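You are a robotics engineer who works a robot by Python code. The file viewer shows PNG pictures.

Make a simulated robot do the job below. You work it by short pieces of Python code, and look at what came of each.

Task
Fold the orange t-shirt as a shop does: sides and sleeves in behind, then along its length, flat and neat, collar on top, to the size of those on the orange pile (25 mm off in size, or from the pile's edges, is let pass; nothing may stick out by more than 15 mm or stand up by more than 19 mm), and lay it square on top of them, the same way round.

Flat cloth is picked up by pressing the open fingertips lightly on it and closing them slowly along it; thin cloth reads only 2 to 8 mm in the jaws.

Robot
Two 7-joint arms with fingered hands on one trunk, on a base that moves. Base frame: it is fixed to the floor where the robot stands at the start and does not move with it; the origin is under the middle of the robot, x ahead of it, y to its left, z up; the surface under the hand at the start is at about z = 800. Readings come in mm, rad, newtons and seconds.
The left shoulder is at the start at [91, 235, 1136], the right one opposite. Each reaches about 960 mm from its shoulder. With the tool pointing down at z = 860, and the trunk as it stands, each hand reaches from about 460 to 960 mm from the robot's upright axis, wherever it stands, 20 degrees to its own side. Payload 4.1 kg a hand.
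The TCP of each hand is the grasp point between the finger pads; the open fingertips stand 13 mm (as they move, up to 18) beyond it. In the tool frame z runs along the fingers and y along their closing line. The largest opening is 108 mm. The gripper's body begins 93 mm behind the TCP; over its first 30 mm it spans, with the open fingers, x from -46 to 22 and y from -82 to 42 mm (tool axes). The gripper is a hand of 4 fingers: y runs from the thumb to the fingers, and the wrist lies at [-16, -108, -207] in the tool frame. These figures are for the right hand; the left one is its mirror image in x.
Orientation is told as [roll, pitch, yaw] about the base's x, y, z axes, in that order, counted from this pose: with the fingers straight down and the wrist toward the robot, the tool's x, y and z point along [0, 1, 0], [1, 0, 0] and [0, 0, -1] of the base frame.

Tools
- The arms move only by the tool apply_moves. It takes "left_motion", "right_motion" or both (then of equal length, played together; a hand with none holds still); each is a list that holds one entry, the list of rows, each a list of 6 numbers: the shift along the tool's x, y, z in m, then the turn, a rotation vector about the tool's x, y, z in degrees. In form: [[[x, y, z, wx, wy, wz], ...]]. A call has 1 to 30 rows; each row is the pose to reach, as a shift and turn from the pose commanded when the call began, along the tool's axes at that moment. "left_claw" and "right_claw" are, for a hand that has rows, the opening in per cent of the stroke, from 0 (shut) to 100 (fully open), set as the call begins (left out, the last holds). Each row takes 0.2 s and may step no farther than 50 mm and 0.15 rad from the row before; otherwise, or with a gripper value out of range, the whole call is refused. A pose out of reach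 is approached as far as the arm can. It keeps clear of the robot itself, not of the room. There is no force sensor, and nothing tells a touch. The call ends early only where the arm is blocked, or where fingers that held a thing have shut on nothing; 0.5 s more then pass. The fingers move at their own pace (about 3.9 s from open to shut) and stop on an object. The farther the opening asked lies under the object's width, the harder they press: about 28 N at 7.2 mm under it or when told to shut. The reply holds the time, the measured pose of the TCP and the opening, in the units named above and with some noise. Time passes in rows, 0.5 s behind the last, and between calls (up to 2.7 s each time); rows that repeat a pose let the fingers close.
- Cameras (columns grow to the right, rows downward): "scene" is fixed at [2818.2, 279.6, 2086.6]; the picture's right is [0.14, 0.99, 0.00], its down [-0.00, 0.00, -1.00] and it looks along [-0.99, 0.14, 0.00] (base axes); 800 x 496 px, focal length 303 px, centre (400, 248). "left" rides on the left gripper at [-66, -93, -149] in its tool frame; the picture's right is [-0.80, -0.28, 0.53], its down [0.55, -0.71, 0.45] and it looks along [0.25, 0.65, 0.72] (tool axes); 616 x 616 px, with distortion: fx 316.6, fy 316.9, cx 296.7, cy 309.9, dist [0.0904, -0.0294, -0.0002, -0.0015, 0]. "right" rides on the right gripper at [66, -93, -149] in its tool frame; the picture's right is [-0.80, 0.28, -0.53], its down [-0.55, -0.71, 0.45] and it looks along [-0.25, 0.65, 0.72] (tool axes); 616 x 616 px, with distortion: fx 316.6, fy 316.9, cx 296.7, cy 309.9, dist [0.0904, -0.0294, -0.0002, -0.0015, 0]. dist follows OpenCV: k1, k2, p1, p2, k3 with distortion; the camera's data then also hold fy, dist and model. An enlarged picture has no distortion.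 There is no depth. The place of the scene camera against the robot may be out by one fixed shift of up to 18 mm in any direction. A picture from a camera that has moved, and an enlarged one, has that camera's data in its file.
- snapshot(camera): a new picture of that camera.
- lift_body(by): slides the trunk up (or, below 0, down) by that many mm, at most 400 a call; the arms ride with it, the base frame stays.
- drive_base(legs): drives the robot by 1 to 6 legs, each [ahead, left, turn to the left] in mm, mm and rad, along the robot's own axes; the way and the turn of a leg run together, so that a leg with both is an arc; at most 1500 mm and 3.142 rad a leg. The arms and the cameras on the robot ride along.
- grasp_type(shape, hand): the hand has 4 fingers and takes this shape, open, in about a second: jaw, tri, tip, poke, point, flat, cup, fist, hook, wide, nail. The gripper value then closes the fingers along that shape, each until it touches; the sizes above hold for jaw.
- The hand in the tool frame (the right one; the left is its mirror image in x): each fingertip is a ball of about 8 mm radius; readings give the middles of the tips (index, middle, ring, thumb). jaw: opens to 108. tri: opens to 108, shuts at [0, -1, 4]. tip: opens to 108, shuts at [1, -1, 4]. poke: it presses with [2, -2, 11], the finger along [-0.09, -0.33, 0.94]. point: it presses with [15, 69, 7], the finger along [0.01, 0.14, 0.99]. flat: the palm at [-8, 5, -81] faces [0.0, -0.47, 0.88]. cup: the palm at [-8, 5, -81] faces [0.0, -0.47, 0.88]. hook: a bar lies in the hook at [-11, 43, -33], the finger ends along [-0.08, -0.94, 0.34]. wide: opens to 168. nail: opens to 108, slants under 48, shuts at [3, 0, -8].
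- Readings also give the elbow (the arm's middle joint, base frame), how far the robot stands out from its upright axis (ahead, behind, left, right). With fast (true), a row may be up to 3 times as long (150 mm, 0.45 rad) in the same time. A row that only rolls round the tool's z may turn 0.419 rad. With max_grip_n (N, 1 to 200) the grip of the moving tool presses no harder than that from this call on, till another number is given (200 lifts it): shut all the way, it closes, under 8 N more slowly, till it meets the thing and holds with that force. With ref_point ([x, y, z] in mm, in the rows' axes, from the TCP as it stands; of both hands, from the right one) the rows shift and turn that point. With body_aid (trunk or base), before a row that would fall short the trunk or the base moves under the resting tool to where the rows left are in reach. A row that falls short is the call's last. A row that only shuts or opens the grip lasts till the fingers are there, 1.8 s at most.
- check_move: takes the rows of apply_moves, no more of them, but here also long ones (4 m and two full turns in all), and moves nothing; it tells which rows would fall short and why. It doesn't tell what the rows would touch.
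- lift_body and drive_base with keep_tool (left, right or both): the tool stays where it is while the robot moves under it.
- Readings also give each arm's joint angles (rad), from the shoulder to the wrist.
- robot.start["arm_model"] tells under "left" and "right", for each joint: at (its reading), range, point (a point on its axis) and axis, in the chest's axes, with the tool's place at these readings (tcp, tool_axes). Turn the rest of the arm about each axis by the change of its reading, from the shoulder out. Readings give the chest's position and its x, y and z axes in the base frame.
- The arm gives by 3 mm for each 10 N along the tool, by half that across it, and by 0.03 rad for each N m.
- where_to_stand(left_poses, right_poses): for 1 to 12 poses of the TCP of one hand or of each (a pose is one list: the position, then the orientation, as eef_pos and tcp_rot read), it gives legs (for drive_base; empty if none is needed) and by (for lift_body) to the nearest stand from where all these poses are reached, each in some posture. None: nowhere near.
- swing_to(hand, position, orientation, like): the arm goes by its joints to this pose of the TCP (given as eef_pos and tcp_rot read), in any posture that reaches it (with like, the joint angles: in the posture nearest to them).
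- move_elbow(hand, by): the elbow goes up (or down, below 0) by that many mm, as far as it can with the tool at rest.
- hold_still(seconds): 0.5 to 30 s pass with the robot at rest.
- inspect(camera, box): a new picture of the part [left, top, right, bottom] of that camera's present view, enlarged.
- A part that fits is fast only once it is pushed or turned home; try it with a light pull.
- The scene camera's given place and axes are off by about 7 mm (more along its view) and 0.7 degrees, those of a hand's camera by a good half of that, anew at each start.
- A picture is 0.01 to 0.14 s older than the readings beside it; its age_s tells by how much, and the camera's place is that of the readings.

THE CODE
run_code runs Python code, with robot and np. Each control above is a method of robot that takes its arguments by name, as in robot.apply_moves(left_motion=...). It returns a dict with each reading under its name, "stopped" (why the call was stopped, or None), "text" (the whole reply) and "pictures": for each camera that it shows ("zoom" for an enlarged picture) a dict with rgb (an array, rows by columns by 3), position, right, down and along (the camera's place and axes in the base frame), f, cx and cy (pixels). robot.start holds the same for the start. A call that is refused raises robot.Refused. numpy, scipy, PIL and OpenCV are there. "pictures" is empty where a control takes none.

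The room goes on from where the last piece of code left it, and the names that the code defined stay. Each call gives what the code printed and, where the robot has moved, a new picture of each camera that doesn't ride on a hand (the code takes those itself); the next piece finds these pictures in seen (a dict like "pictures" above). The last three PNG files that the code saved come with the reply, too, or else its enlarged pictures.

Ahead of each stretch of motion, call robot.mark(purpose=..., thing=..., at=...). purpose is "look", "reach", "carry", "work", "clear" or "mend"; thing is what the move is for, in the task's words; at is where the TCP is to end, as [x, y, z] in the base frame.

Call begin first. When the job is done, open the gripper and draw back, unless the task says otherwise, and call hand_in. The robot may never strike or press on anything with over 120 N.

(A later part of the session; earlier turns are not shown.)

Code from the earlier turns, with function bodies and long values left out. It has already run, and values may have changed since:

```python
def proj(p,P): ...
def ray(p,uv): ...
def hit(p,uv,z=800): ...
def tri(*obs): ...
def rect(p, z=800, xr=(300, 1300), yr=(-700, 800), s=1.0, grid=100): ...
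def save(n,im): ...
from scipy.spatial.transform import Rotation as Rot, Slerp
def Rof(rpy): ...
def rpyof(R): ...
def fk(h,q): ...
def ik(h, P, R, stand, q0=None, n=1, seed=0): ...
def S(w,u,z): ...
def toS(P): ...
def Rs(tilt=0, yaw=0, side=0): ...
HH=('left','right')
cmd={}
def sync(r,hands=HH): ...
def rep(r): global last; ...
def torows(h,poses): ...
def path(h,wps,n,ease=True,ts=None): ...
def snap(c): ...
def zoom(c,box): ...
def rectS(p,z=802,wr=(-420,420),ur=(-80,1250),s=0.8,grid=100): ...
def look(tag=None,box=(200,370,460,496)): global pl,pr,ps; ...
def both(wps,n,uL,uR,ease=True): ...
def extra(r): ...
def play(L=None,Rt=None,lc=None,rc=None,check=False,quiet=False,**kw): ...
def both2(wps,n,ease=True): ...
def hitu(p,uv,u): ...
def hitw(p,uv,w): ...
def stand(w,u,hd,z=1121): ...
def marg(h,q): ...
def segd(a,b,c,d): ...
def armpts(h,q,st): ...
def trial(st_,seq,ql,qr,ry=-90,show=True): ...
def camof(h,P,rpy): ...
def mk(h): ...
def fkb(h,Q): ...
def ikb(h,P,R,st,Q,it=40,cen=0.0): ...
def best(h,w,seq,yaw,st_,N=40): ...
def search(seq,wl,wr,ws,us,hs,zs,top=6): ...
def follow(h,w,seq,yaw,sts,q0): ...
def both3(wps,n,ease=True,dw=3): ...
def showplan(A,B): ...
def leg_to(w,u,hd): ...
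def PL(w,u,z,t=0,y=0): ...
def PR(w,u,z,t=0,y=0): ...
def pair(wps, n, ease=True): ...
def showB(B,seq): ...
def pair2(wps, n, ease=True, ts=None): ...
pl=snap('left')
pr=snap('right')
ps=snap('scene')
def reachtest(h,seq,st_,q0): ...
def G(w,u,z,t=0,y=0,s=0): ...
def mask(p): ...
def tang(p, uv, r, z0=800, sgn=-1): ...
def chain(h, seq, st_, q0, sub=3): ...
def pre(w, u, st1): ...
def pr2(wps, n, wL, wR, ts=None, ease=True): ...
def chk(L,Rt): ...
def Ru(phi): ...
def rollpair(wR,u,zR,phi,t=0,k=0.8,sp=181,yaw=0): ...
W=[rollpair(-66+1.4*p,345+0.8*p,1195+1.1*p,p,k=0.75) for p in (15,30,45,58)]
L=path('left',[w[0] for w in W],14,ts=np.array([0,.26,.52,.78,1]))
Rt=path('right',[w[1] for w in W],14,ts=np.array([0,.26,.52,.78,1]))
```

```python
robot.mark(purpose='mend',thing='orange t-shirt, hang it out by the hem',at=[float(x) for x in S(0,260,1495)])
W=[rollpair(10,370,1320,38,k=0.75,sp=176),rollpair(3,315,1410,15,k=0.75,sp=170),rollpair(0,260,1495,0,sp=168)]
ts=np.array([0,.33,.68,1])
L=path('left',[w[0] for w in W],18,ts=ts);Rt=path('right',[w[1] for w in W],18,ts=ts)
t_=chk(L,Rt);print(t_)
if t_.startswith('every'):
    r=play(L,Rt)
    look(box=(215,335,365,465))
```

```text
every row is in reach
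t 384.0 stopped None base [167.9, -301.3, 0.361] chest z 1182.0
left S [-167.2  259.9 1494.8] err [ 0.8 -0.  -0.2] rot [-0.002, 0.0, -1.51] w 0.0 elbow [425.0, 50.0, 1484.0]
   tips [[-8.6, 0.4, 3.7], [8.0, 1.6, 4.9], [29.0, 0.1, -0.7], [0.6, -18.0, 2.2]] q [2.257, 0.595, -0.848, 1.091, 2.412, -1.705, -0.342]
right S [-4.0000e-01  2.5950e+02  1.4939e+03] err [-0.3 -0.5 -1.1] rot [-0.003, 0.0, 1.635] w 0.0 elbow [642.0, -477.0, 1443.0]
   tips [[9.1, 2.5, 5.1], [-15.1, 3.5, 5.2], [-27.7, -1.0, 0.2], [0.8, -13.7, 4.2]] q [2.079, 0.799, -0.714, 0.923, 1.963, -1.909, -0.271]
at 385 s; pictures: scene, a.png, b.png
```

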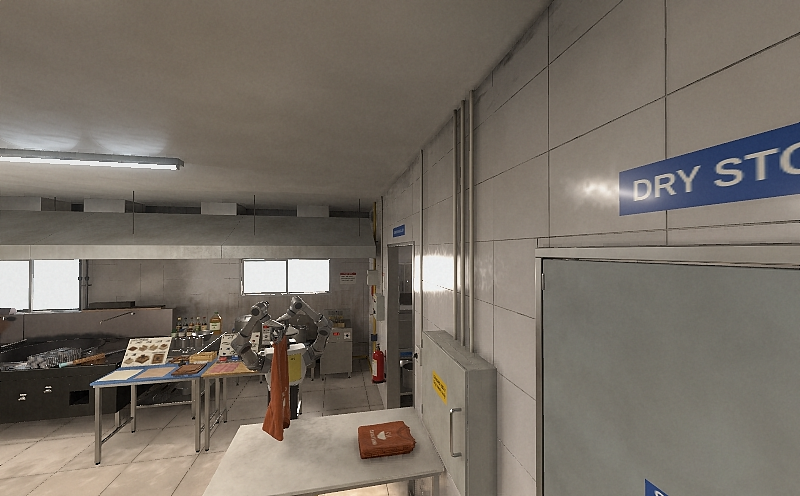

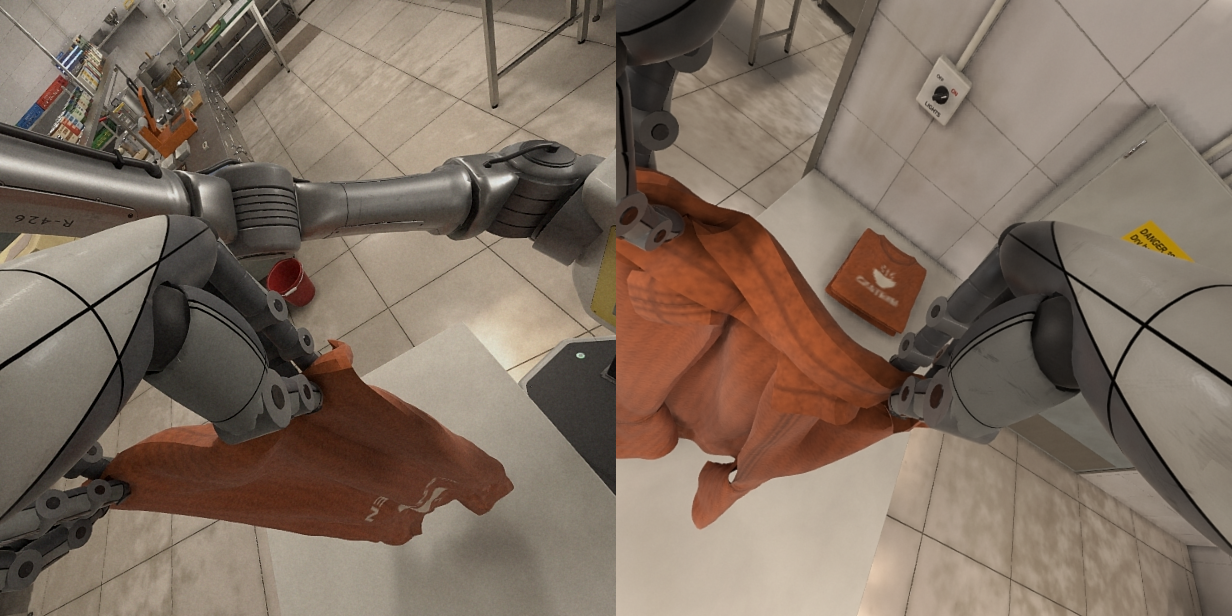

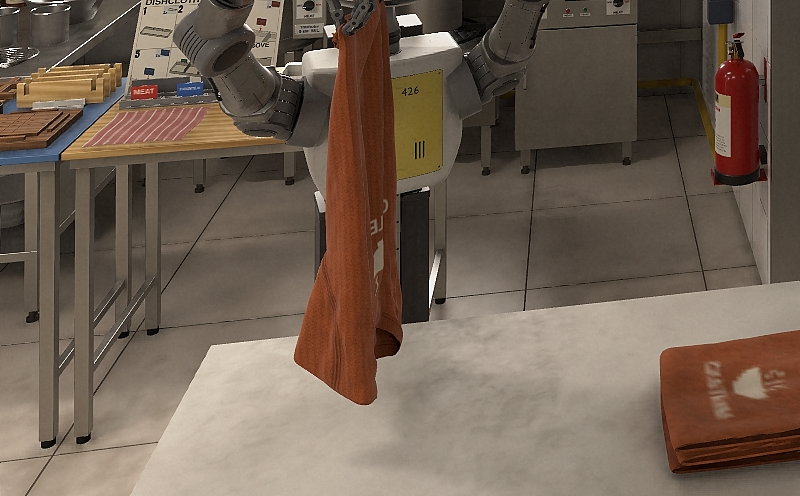

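```python
save('a',zoom('scene',[250,395,315,445])['rgb']);save('b',zoom('left',[330,390,540,600])['rgb']);save('c',zoom('right',[0,310,260,570])['rgb'])
```

```text
at 386 s; pictures: a.png, b.png, c.png
```

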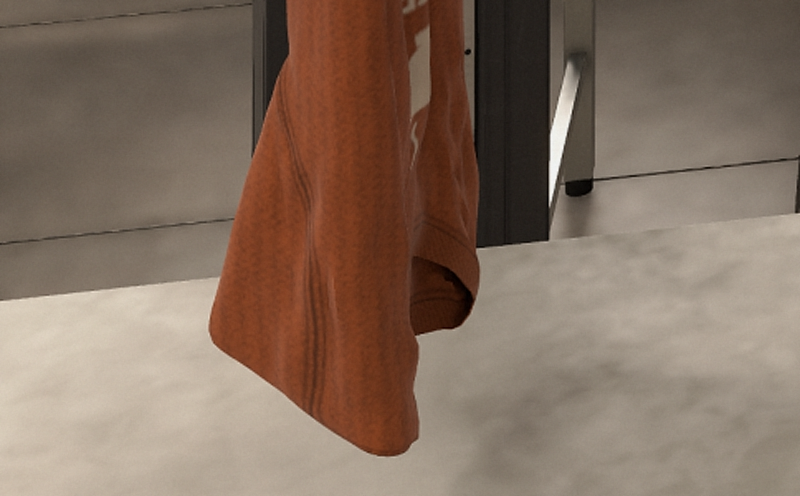

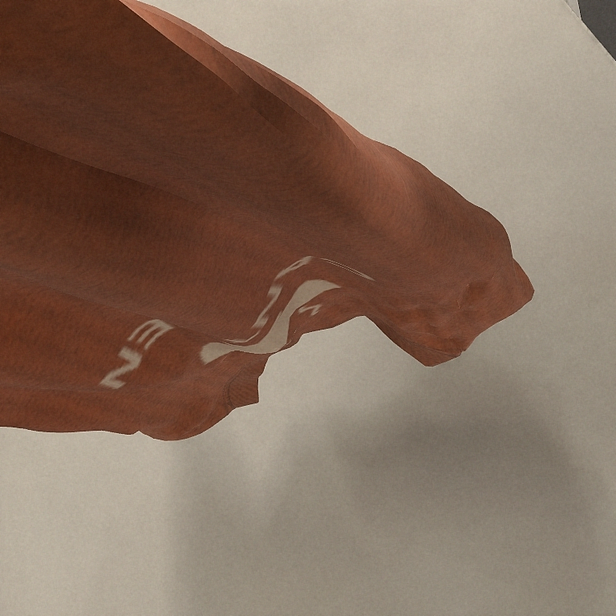

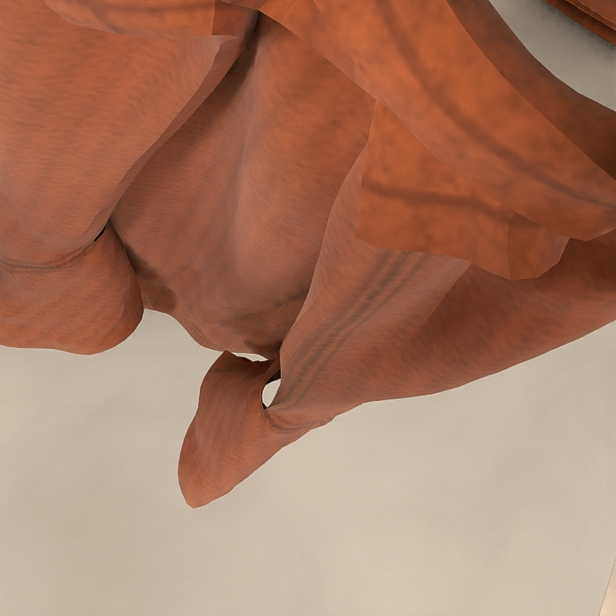

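```python
for u0,e in ((30,0),(30,40),(80,20),(130,0)):
    wps=[((260+u0)/2,1492,0,e/2),(u0,1475,0,e),(u0+25,1420,0,e),(u0+150,1290,-5,e*0.8),(u0+400,1050,-15,e*0.3),(660,840,-25,0)]
    c=np.array([(260,1495)]+[x[:2] for x in wps],float);d=np.linalg.norm(np.diff(c,axis=0),axis=1);ts=np.r_[0,np.cumsum(d)]/d.sum()
    L,Rt=pr2(wps,30,-168,0,ts=ts);print(u0,e,chk(L,Rt))
```

```text
30 0 left hand would fall short: row 6, 7, 8 (row 6: the arm would meet the robot's body; short by 10.0 mm and 0.0 rad; another posture of the arm reaches the last pose; with body_aid the robot looks for a place from which the rows are
30 40 left hand would fall short: row 6, 7, 8, 9 (row 6: the arm would meet the robot's body; short by 42.0 mm and 0.0 rad; another posture of the arm reaches the last pose; with body_aid the robot looks for a place from which the rows 
80 20 left hand would fall short: row 6, 7 (row 6: the arm would meet the robot's body; short by 13.0 mm and 0.0 rad; another posture of the arm reaches the last pose; with body_aid the robot looks for a place from which the rows are in
130 0 right hand would fall short: row 25, 26, 27, 28, 29, 30 (row 25: the arm is stretched; short by 19.0 mm and 0.017 rad; no clear posture reaches the last pose from here; it does with the base 200.0 mm ahead and 0.0 to the left; wit
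at 386 s; pictures: scene
```

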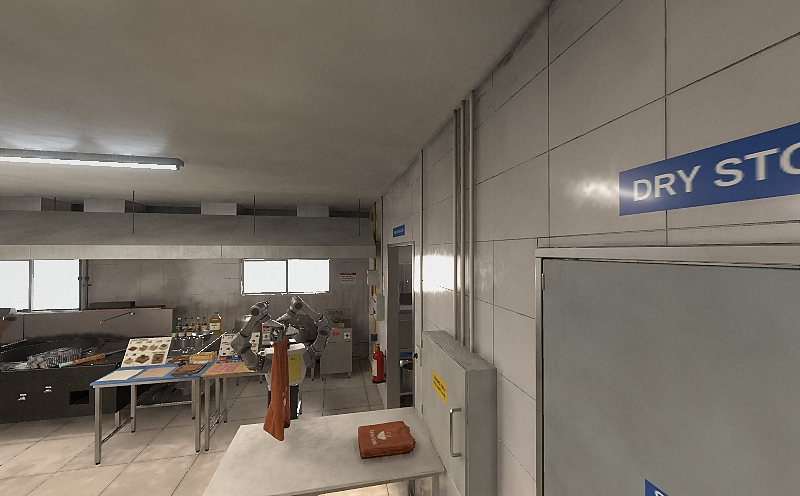

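```python
robot.mark(purpose='mend',thing='orange t-shirt, lay it out face down',at=[float(x) for x in S(-62,640,842)])
r=robot.drive_base(legs=[leg_to(-640,290,0)]);extra(r);sync(r);rep(r)
for u0,e,u1,e1 in ((20,-20,645,-62),(50,-20,645,-62),(80,-20,645,-62),(80,-20,625,-75)):
    wps=[(u0+50,1490,0,e),(u0,1470,0,e),(u0+25,1415,0,e),(u0+150,1285,0,e*0.7+e1*0.3),(u0+390,1040,0,e*0.2+e1*0.8),(u1,842,0,e1)]
    c=np.array([(190,1495)]+[x[:2] for x in wps],float);d=np.linalg.norm(np.diff(c,axis=0),axis=1);d[0]*=1.3;ts=np.r_[0,np.cumsum(d)]/d.sum()
    L,Rt=pr2(wps,30,-168,0,ts=ts);print(u0,e,chk(L,Rt))
```

```text
t 388.4 stopped None base [149.9, -224.6, 0.058] chest z 1182.0
left S [-188.   200.3 1494.7] err [0. 0. 0.] rot [-0.002, 0.0, -1.808] w 0.0 elbow [498.0, 36.0, 1484.0]
   tips [[-8.6, 0.4, 3.7], [8.0, 1.6, 4.9], [29.0, 0.1, -0.7], [0.6, -18.0, 2.2]] q [2.257, 0.595, -0.85, 1.091, 2.412, -1.705, -0.342]
right S [ -28.9  150.5 1493.8] err [0. 0. 0.] rot [-0.004, 0.0, 1.335] w 0.0 elbow [550.0, -533.0, 1443.0]
   tips [[9.1, 2.5, 5.1], [-13.9, 4.3, 4.5], [-27.7, -1.0, 0.2], [0.8, -13.7, 4.2]] q [2.079, 0.799, -0.714, 0.923, 1.963, -1.909, -0.272]
20 -20 left hand would fall short: row 6, 7 (row 6: the arm would meet the other arm; short by 8.0 mm and 0.017 rad; another posture of the arm reaches the last pose; with body_aid the robot looks for a place from which the rows are in r
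50 -20 left hand would fall short: row 6 (row 6: the arm would meet the other arm; short by 17.0 mm and 0.0 rad; another posture of the arm reaches the last pose; with body_aid the robot looks for a place from which the rows are in reach
80 -20 right hand would fall short: row 4, 5, 30 (row 4: joint 6 at its end (1 is at the shoulder); short by 8.0 mm and 0.035 rad; another posture of the arm reaches the last pose; with body_aid the robot looks for a place from which the
80 -20 right hand would fall short: row 4, 5 (row 4: joint 6 at its end (1 is at the shoulder); short by 8.0 mm and 0.052 rad; another posture of the arm reaches the last pose; with body_aid the robot looks for a place from which the row
at 389 s; pictures: scene
```

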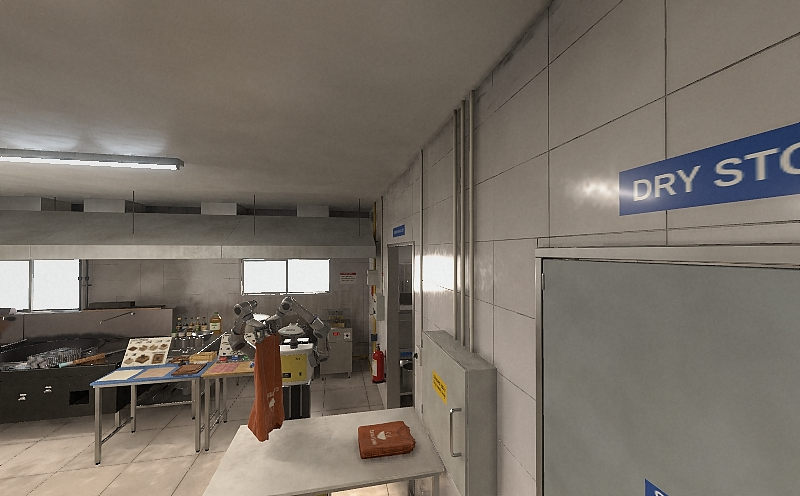

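```python
def pose2(wc,u,z,t=0,yaw=0,lean=0,sp=168):
    b=np.radians(yaw);Rz=Rot.from_euler('z',b).as_matrix();dw,du=sp/2*np.cos(b),sp/2*np.sin(b)
    return (S(wc-dw,u-du,z),Rz@Ru(lean)@Rs(-t,-90)),(S(wc+dw,u+du,z),Rz@Ru(lean)@Rs(t,90))
def pth2(wps,n,wt=None,ease=True):
    W=[pose2(*x) for x in wps];c=np.array([(cmd['left'][0]+cmd['right'][0])/2]+[(w[0][0]+w[1][0])/2 for w in W])
    RR=Rot.from_matrix(np.array([cmd['left'][1]]+[w[0][1] for w in W]))
    d=np.linalg.norm(np.diff(c,axis=0),axis=1)+120*(RR[:-1].inv()*RR[1:]).magnitude()+1e-6
    if wt is not None: d=d*np.array(wt)
    ts=np.r_[0,np.cumsum(d)]/d.sum()
    return path('left',[w[0] for w in W],n,ease,ts),path('right',[w[1] for w in W],n,ease,ts)
for u0,y0,ln,w0 in ((10,-12,18,-95),(30,-12,18,-95),(30,-15,10,-100),(50,-12,18,-95),(50,-15,25,-80)):
    wps=[(w0,u0+55,1488,0,y0-2,ln*.6),(w0,u0,1465,0,y0,ln),(w0,u0+25,1412,0,y0*.8,ln),(-110,u0+150,1285,0,y0*.3,ln*.8),(-135,u0+390,1040,0,0,8),(-150,632,842,0,0,0)]
    L,Rt=pth2(wps,30);print(u0,y0,ln,chk(L,Rt))
```

```text
10 -12 18 every row is in reach
30 -12 18 every row is in reach
30 -15 10 every row is in reach
50 -12 18 every row is in reach
50 -15 25 every row is in reach
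at 393 s; pictures: scene
```

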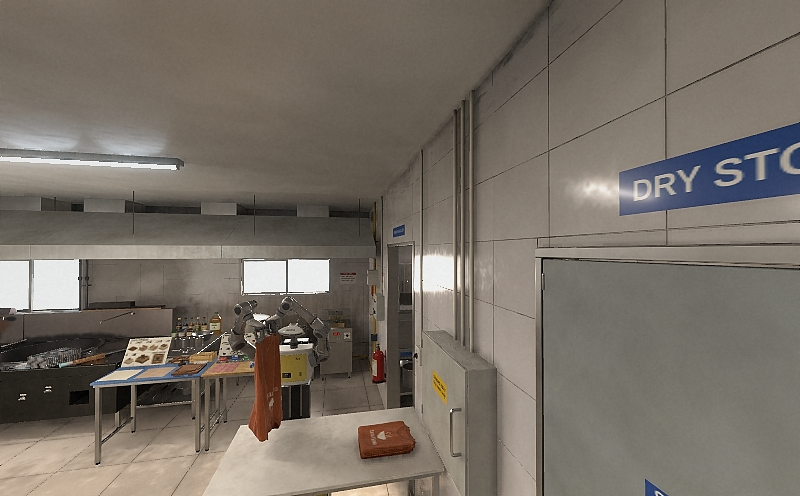

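```python
u0,y0,ln,w0=12,-12,18,-95
wps=[(w0,u0+55,1488,0,y0-2,ln*.6),(w0,u0,1465,0,y0,ln),(w0,u0+25,1412,0,y0*.8,ln),(-110,u0+150,1285,0,y0*.3,ln*.8),(-135,u0+390,1040,0,0,8),(-150,632,842,0,0,0)]
L,Rt=pth2(wps,42,wt=[1.3,1.6,1.4,1,1,1])
r=play(L,Rt)
look(box=(215,395,365,488))
save('c',rectS(ps,z=806,wr=(-380,200),ur=(-70,750),s=1.1,grid=50))
```

```text
t 404.6 stopped None base [149.9, -224.5, 0.058] chest z 1181.8
left S [-232.4  631.8  841. ] err [ 1.6 -0.1 -1. ] rot [0.0, -0.002, -1.508] w 0.0 elbow [337.0, 369.0, 1300.0]
   tips [[-8.9, -0.6, 4.7], [8.0, 1.6, 4.9], [29.0, 0.1, -0.7], [0.6, -18.0, 2.2]] q [1.621, 1.593, -2.169, 2.244, 2.26, -0.503, -1.326]
right S [-65.1 631.5 841.3] err [ 1.  -0.4 -0.7] rot [-0.002, 0.002, 1.634] w 0.0 elbow [581.0, -265.0, 1118.0]
   tips [[9.1, 2.5, 5.1], [-15.1, 5.2, 5.5], [-27.7, -1.0, 0.2], [0.8, -13.7, 4.2]] q [1.464, -0.119, -1.379, 0.983, 1.58, -0.784, -0.278]
at 405 s; pictures: scene, a.png, b.png, c.png
```

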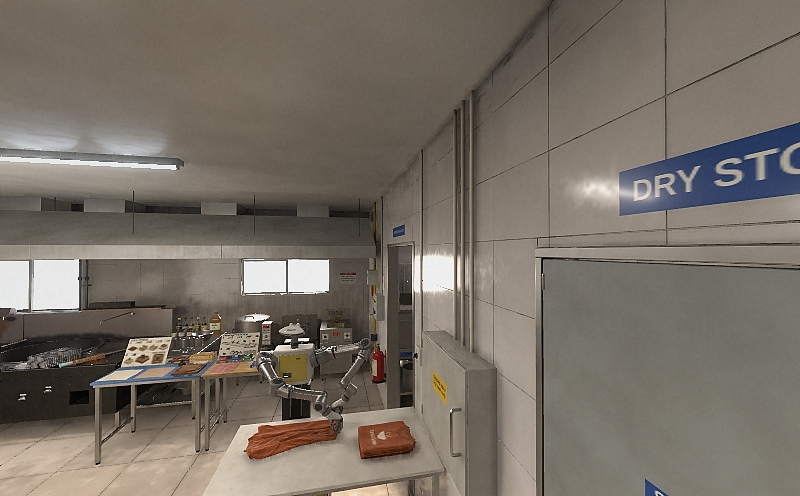

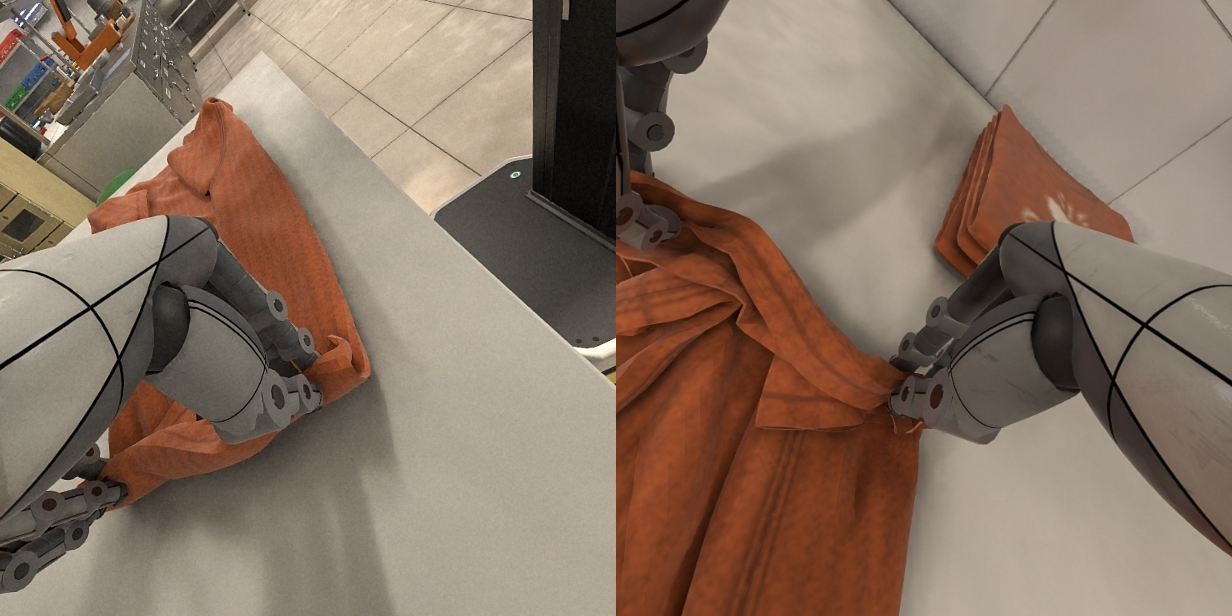

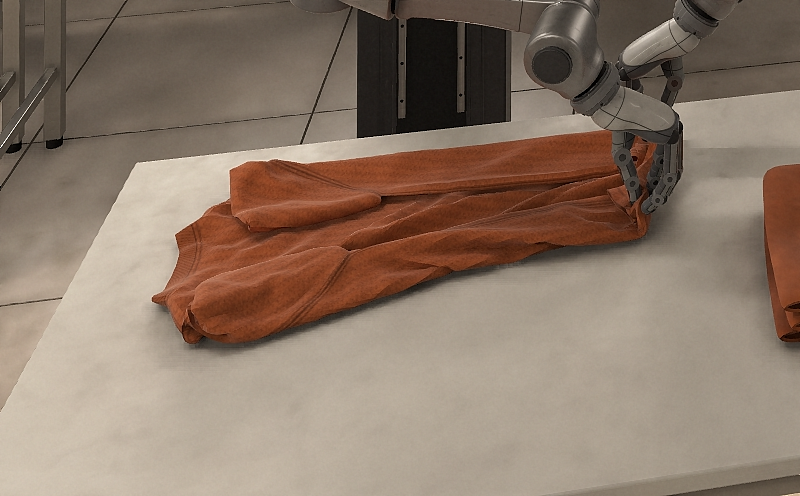

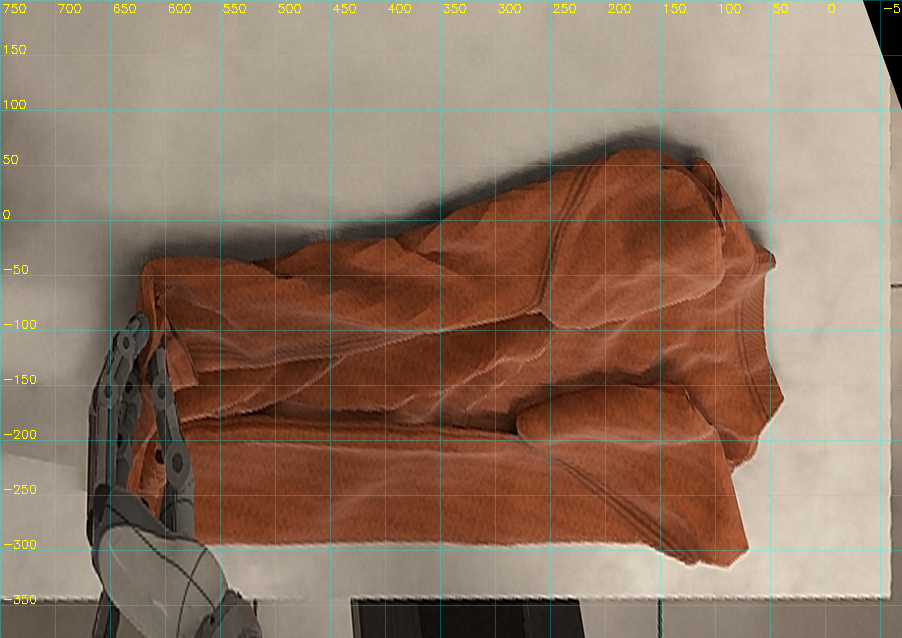

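```python
robot.mark(purpose='mend',thing='orange t-shirt, let go and take its far side',at=[float(x) for x in S(20,130,930)])
L=[cmd['left']]*2+path('left',[PL(-234,655,852),PL(-234,665,872)],4);Rt=[cmd['right']]*2+path('right',[PR(-66,650,856),PR(-66,652,874)],4)
print(chk(L,Rt))
r=play(L,Rt,lc=30,rc=30,quiet=True)
r=robot.lift_body(by=100);extra(r);sync(r);last=r
L=path('left',[G(-190,670,985,0,-50),G(-85,650,935,0,0)],20,ts=np.array([0,.5,1]));Rt=path('right',[G(-40,400,990,0,50),G(10,125,935,0,0)],20,ts=np.array([0,.5,1]))
t_=chk(L,Rt);print(t_)
if t_.startswith('every'):
    r=play(L,Rt,lc=46,rc=50)
    look(box=(215,395,365,488))
    save('c',np.hstack([rectS(pl,z=810,wr=(-200,150),ur=(450,780),s=1.8,grid=50),rectS(pr,z=810,wr=(-200,150),ur=(0,330),s=1.8,grid=50)]))
```

```text
every row is in reach
every row is in reach
t 414.8 stopped None base [149.9, -224.6, 0.058] chest z 1282.1
left S [-85.6 650.4 935.8] err [-0.6  0.3  0.8] rot [0.005, 0.0, 0.058] w 47.6 elbow [350.0, 379.0, 1314.0]
   tips [[-8.8, 32.8, 4.9], [9.7, 32.7, 3.8], [28.3, 33.3, 0.2], [3.1, -32.8, 2.8]] q [1.073, 1.496, -1.74, 2.206, 0.321, -0.777, 1.637]
right S [  9.4 125.8 935.2] err [-0.6  0.7  0.2] rot [-0.004, 0.005, 0.065] w 53.0 elbow [565.0, -672.0, 1238.0]
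   tips [[9.2, 35.4, 3.1], [-10.1, 33.6, 4.2], [-26.3, 35.2, 0.9], [-3.2, -34.1, 2.7]] q [1.176, 0.958, -1.574, 2.0, 0.546, -1.131, 1.63]
at 415 s; pictures: scene, a.png, b.png, c.png
```

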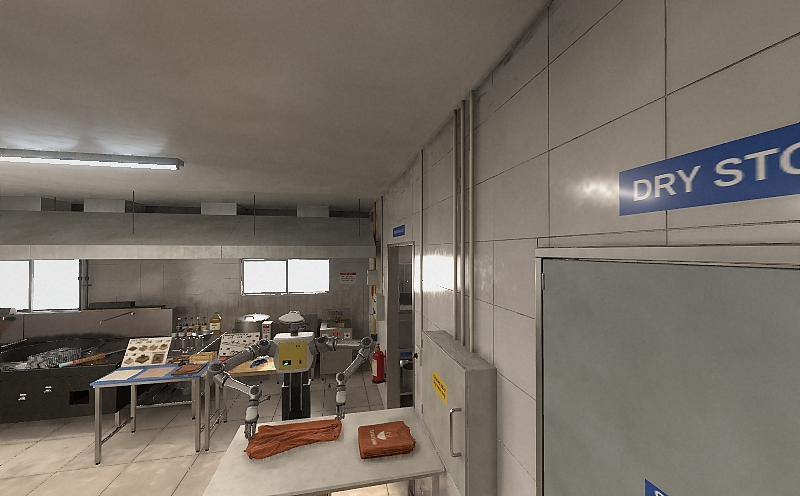

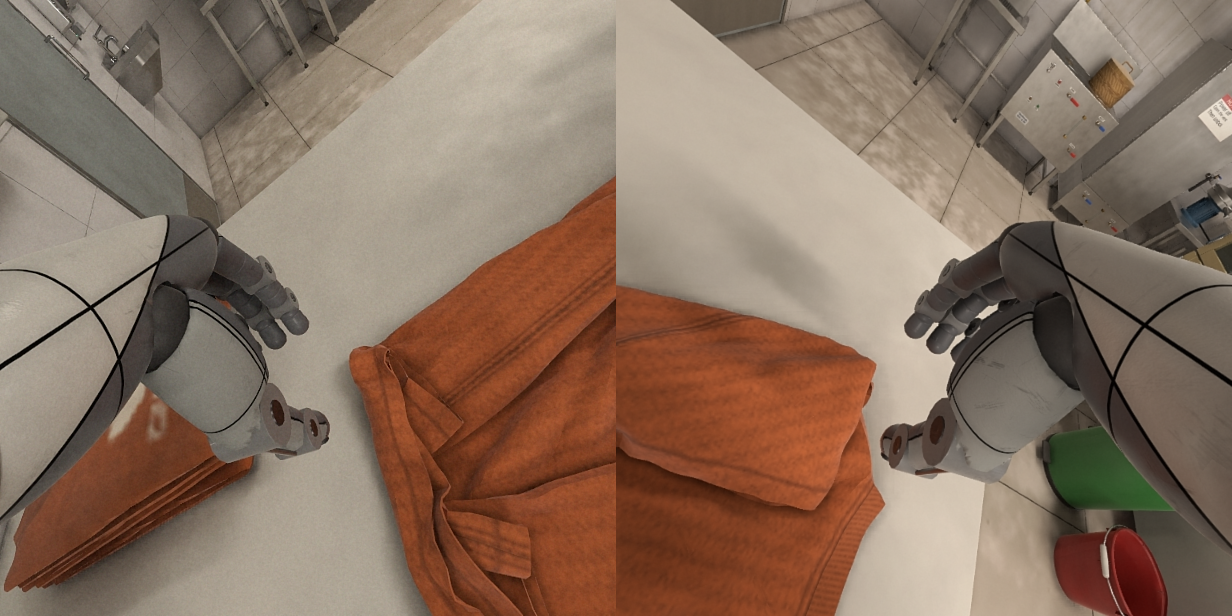

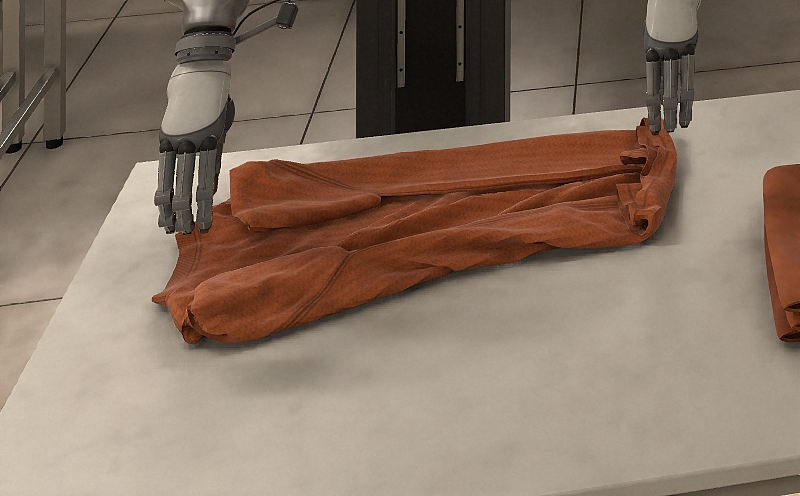

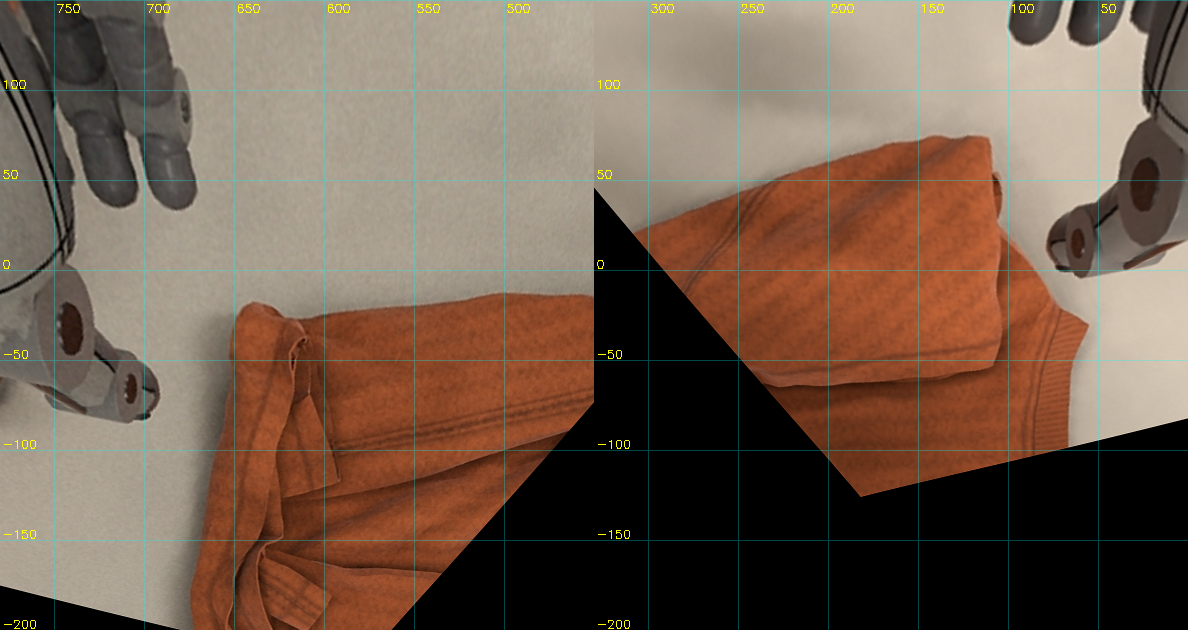

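```python
robot.mark(purpose='mend',thing='orange t-shirt, comb the hem open and reach its far corner',at=[float(x) for x in S(-62,680,880)])
ts=np.array([0,.3,.42,.78,1])
L=path('left',[G(-78,560,865),G(-76,570,833),G(-76,685,830),G(-68,684,885)],20,ts=ts)
Rt=path('right',[G(22,130,900,0,-3),G(28,132,890,0,-4),G(38,135,868,0,-6),G(40,136,860,0,-6)],20,ts=ts)
t_=chk(L,Rt);print(t_)
r=play(L,Rt,lc=46,rc=50,quiet=True)
look(box=(215,395,365,488))
save('c',np.hstack([rectS(pl,z=810,wr=(-200,150),ur=(450,780),s=1.8,grid=50),rectS(pr,z=815,wr=(-200,150),ur=(0,330),s=1.8,grid=50)]))
```

```text
every row is in reach
at 419 s; pictures: scene, a.png, b.png, c.png
```

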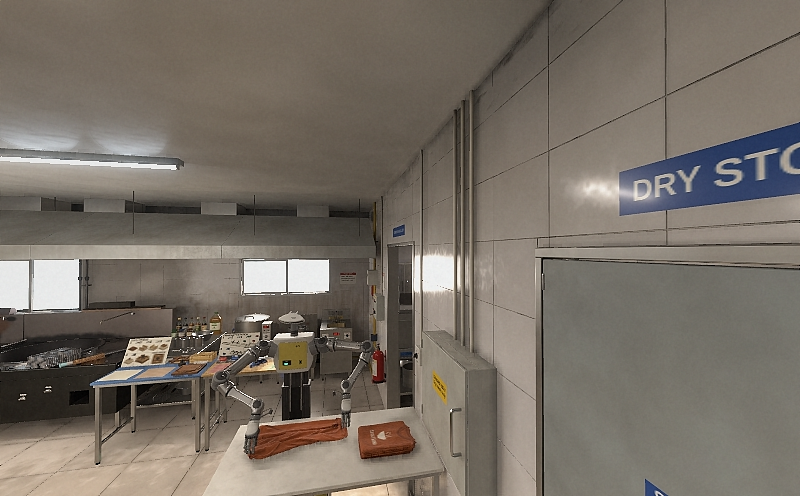

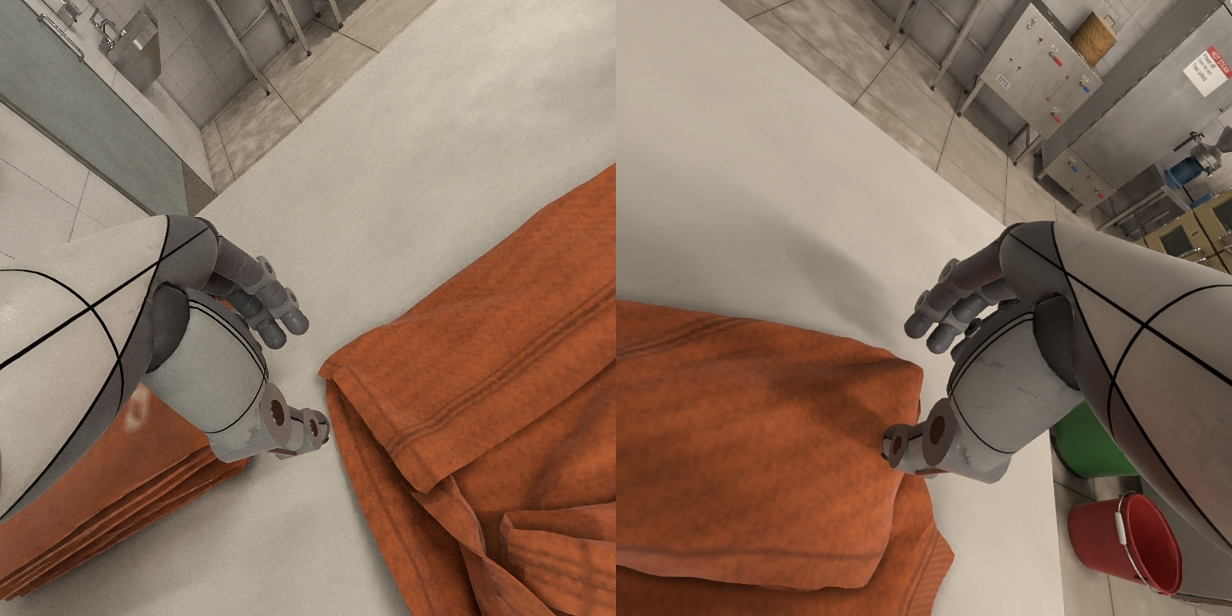

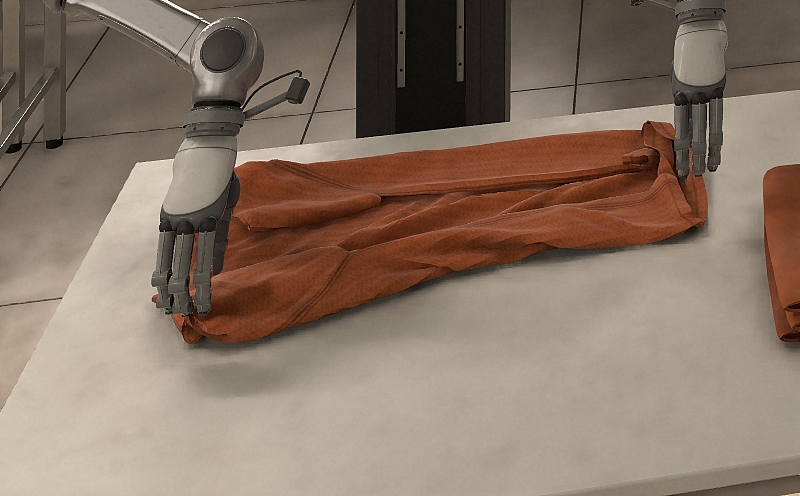

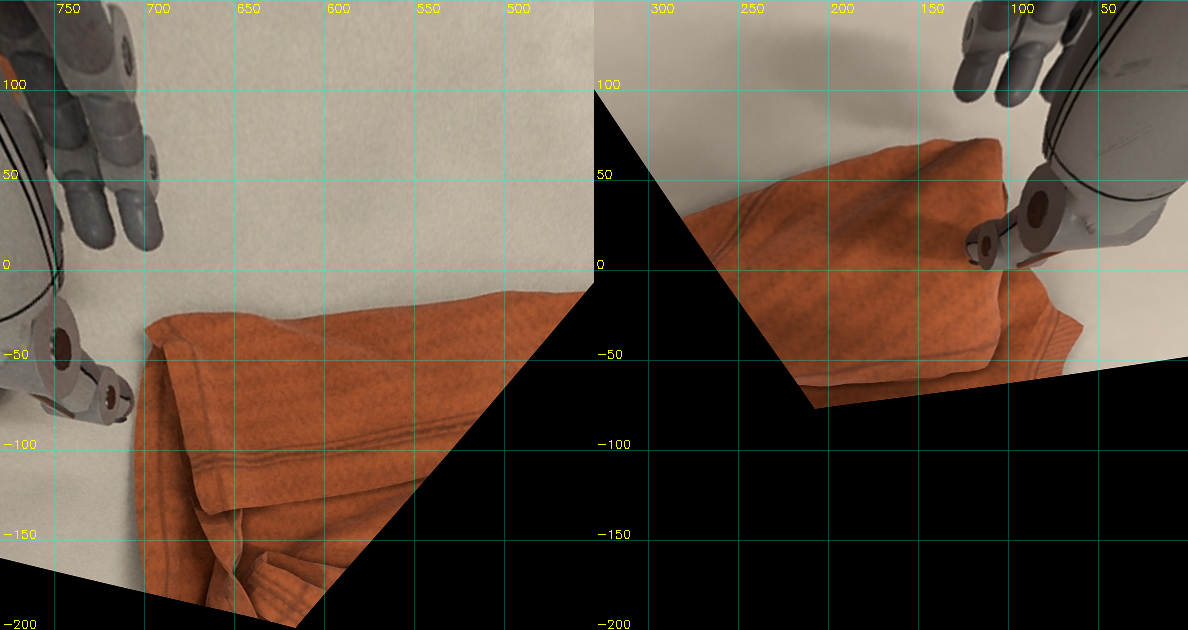

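```python
robot.mark(purpose='mend',thing='orange t-shirt, pinch its far side at hem and shoulder',at=[float(x) for x in S(44,136,814)])
L=path('left',[G(-52,664,845),G(-50,662,813)],7);Rt=path('right',[G(43,136,835,0,-6),G(44,136,813.5,0,-6)],7)
r=play(L,Rt,lc=46,rc=50,quiet=True);print([toS(r[h+'_eef_pos']) for h in HH])
r=play([cmd['left']]*2,[cmd['right']]*2,lc=0,rc=0,quiet=True);print([r[h+'_gripper_width'] for h in HH],r['right_fingertips'])
robot.mark(purpose='mend',thing='orange t-shirt, lift it by the far side to open the near side',at=[float(x) for x in S(235,70,1385)])
ts=np.array([0,0.12,0.42,0.72,1])
L=path('left',[G(-35,658,875),G(60,645,1050,6),G(155,638,1225,17),G(235,636,1385,25)],22,ts=ts)
Rt=path('right',[G(46,118,875,0,-5),G(85,82,1050,6),G(160,66,1225,17),G(235,62,1385,25)],22,ts=ts)
print(chk(L,Rt))
r=play(L[:11],Rt[:11],quiet=True)
look(box=(200,370,400,494))
```

```text
[array([-50.9, 662.1, 815.8]), array([ 43.2, 137. , 816.7])]
[0.0, 0.0] [[9.3, 2.2, 4.1], [-9.2, 3.1, 4.8], [-26.5, 0.3, 1.2], [0.4, -15.5, 2.5]]
every row is in reach
at 428 s; pictures: scene, a.png, b.png
```

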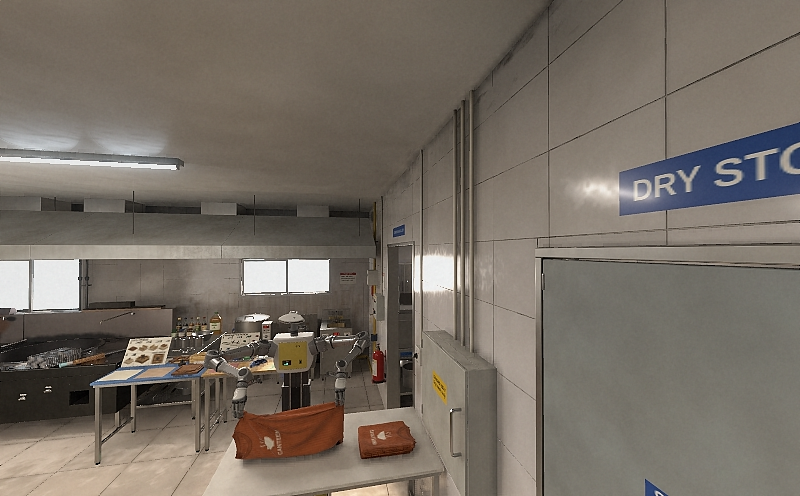

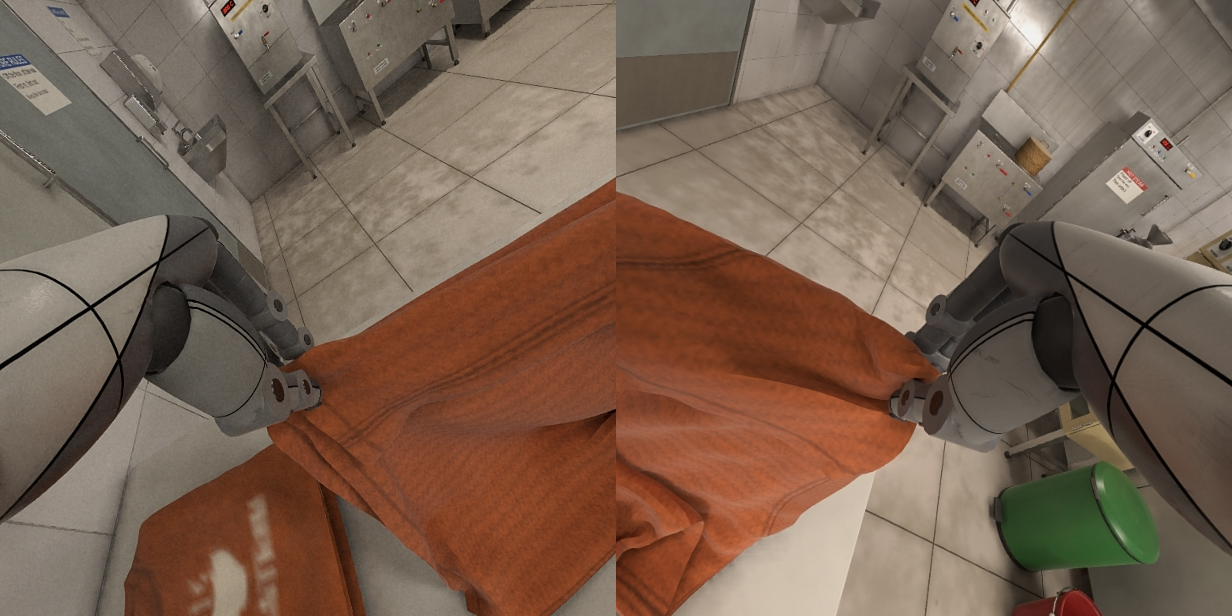

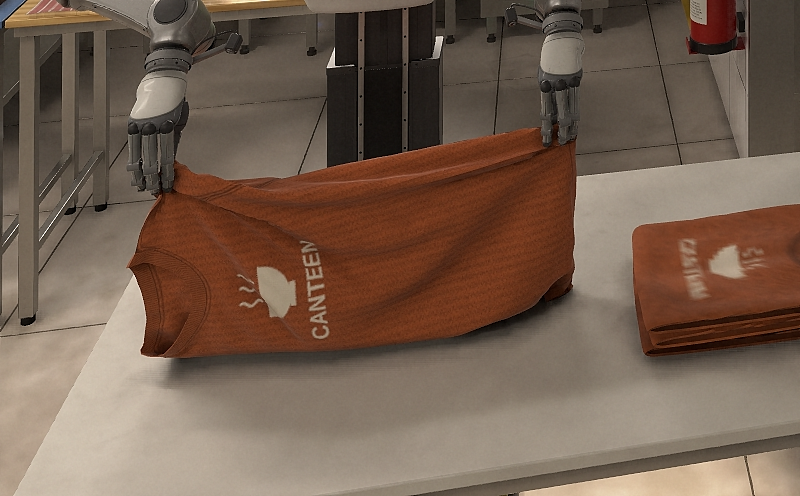

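```python
ts=np.array([0,0.45,1])
L=path('left',[G(165,640,1245,18),G(240,641,1400,27)],12,ts=ts);Rt=path('right',[G(168,60,1245,18),G(240,54,1400,27)],12,ts=ts)
print(chk(L,Rt))
r=play(L,Rt,quiet=True)
look(box=(190,345,400,480))
for nm,uv in [('x',(240,440))]: print(hitw(ps,uv,240))
```

```text
every row is in reach
[240.  163.5 893.3]
at 432 s; pictures: scene, a.png, b.png
```

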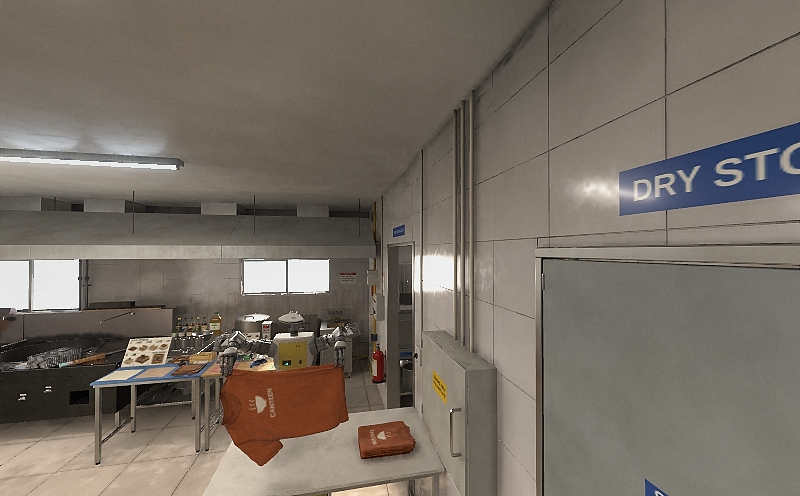

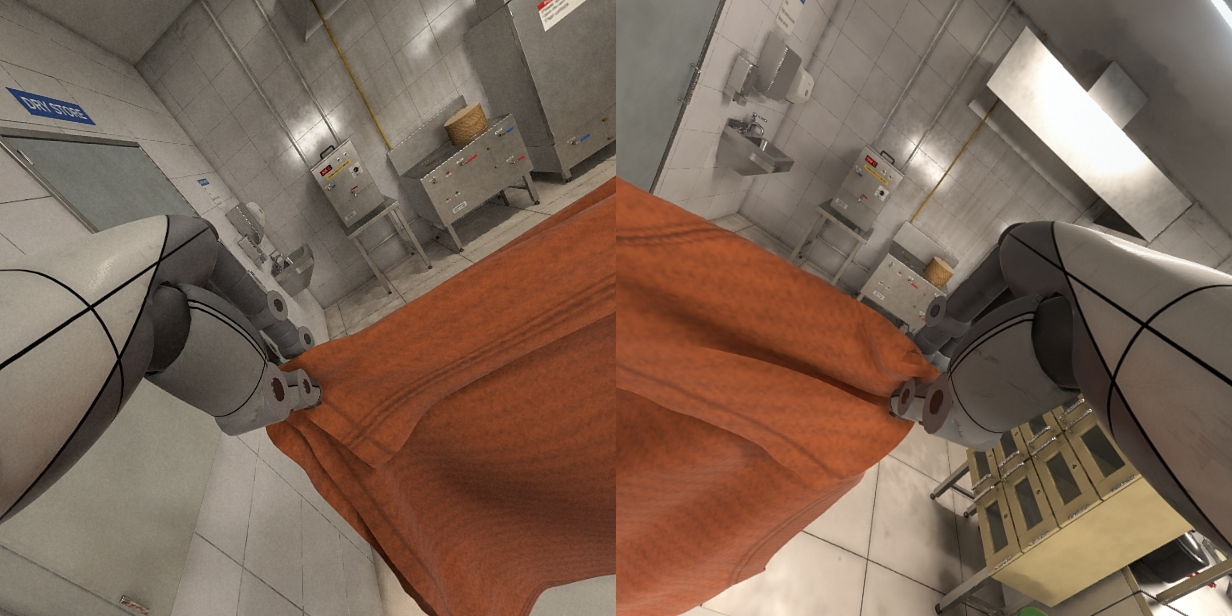

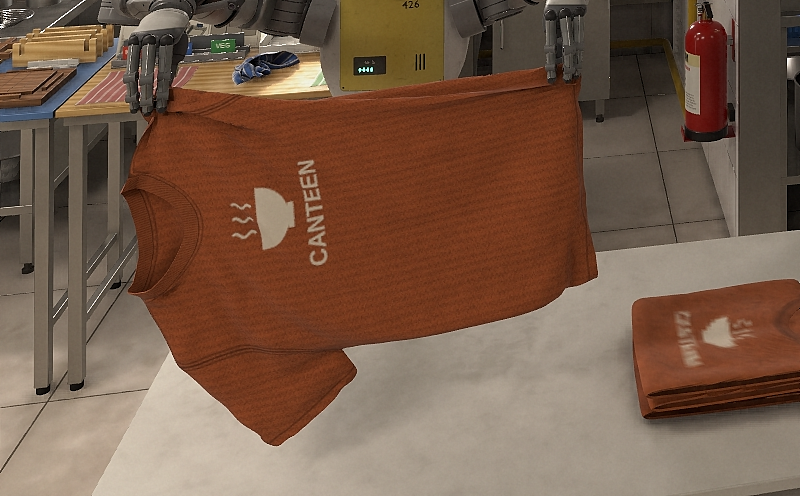

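```python
robot.mark(purpose='mend',thing='orange t-shirt, lay it face up with one side open',at=[float(x) for x in S(-272,62,834)])
wR=[(280,1385,29),(300,1355,31),(292,1312,31),(190,1205,32),(-40,1010,35),(-205,885,42),(-272,836,45)]
wL=[(280,1355,29),(300,1300,31),(292,1252,31),(192,1145,32),(-30,955,36),(-170,855,43),(-208,834,45)]
d=np.linalg.norm(np.diff(np.array([(240,1400)]+[x[:2] for x in wR],float),axis=0),axis=1);d[:3]*=1.7;ts=np.r_[0,np.cumsum(d)]/d.sum()
L=path('left',[G(w,645,z,t) for w,z,t in wL],30,ts=ts);Rt=path('right',[G(w,60,z,t) for w,z,t in wR],30,ts=ts)
print(max(np.linalg.norm(a[0]-b[0]) for a,b in zip(L,L[1:])),max(np.linalg.norm(a[0]-b[0]) for a,b in zip(Rt,Rt[1:])))
t_=chk(L,Rt);print(t_)
if t_.startswith('every'):
    r=play(L,Rt)
    look(box=(200,390,380,496))
```

```text
42.040249374836264 42.81460969696578
every row is in reach
t 439.0 stopped None base [149.9, -224.5, 0.058] chest z 1282.4
left S [-208.9  644.2  834.2] err [-0.8 -0.8  0.2] rot [0.002, -0.787, 0.061] w 0.0 elbow [222.0, 372.0, 1133.0]
   tips [[-10.7, 3.0, 5.7], [13.4, 2.5, 4.9], [28.0, -0.2, 0.4], [0.6, -13.1, 2.9]] q [0.112, 1.243, -1.361, 1.876, -1.321, -1.201, 2.45]
right S [-273.    60.7  836.1] err [-1.1  0.6  0.1] rot [0.002, -0.782, 0.061] w 0.0 elbow [334.0, -755.0, 1058.0]
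   tips [[10.3, 3.4, 4.9], [-8.0, 4.2, 6.1], [-26.5, 0.3, 1.2], [0.4, -14.6, 3.4]] q [0.26, 0.997, -1.723, 2.014, -1.267, -1.562, 2.15]
at 439 s; pictures: scene, a.png, b.png
```

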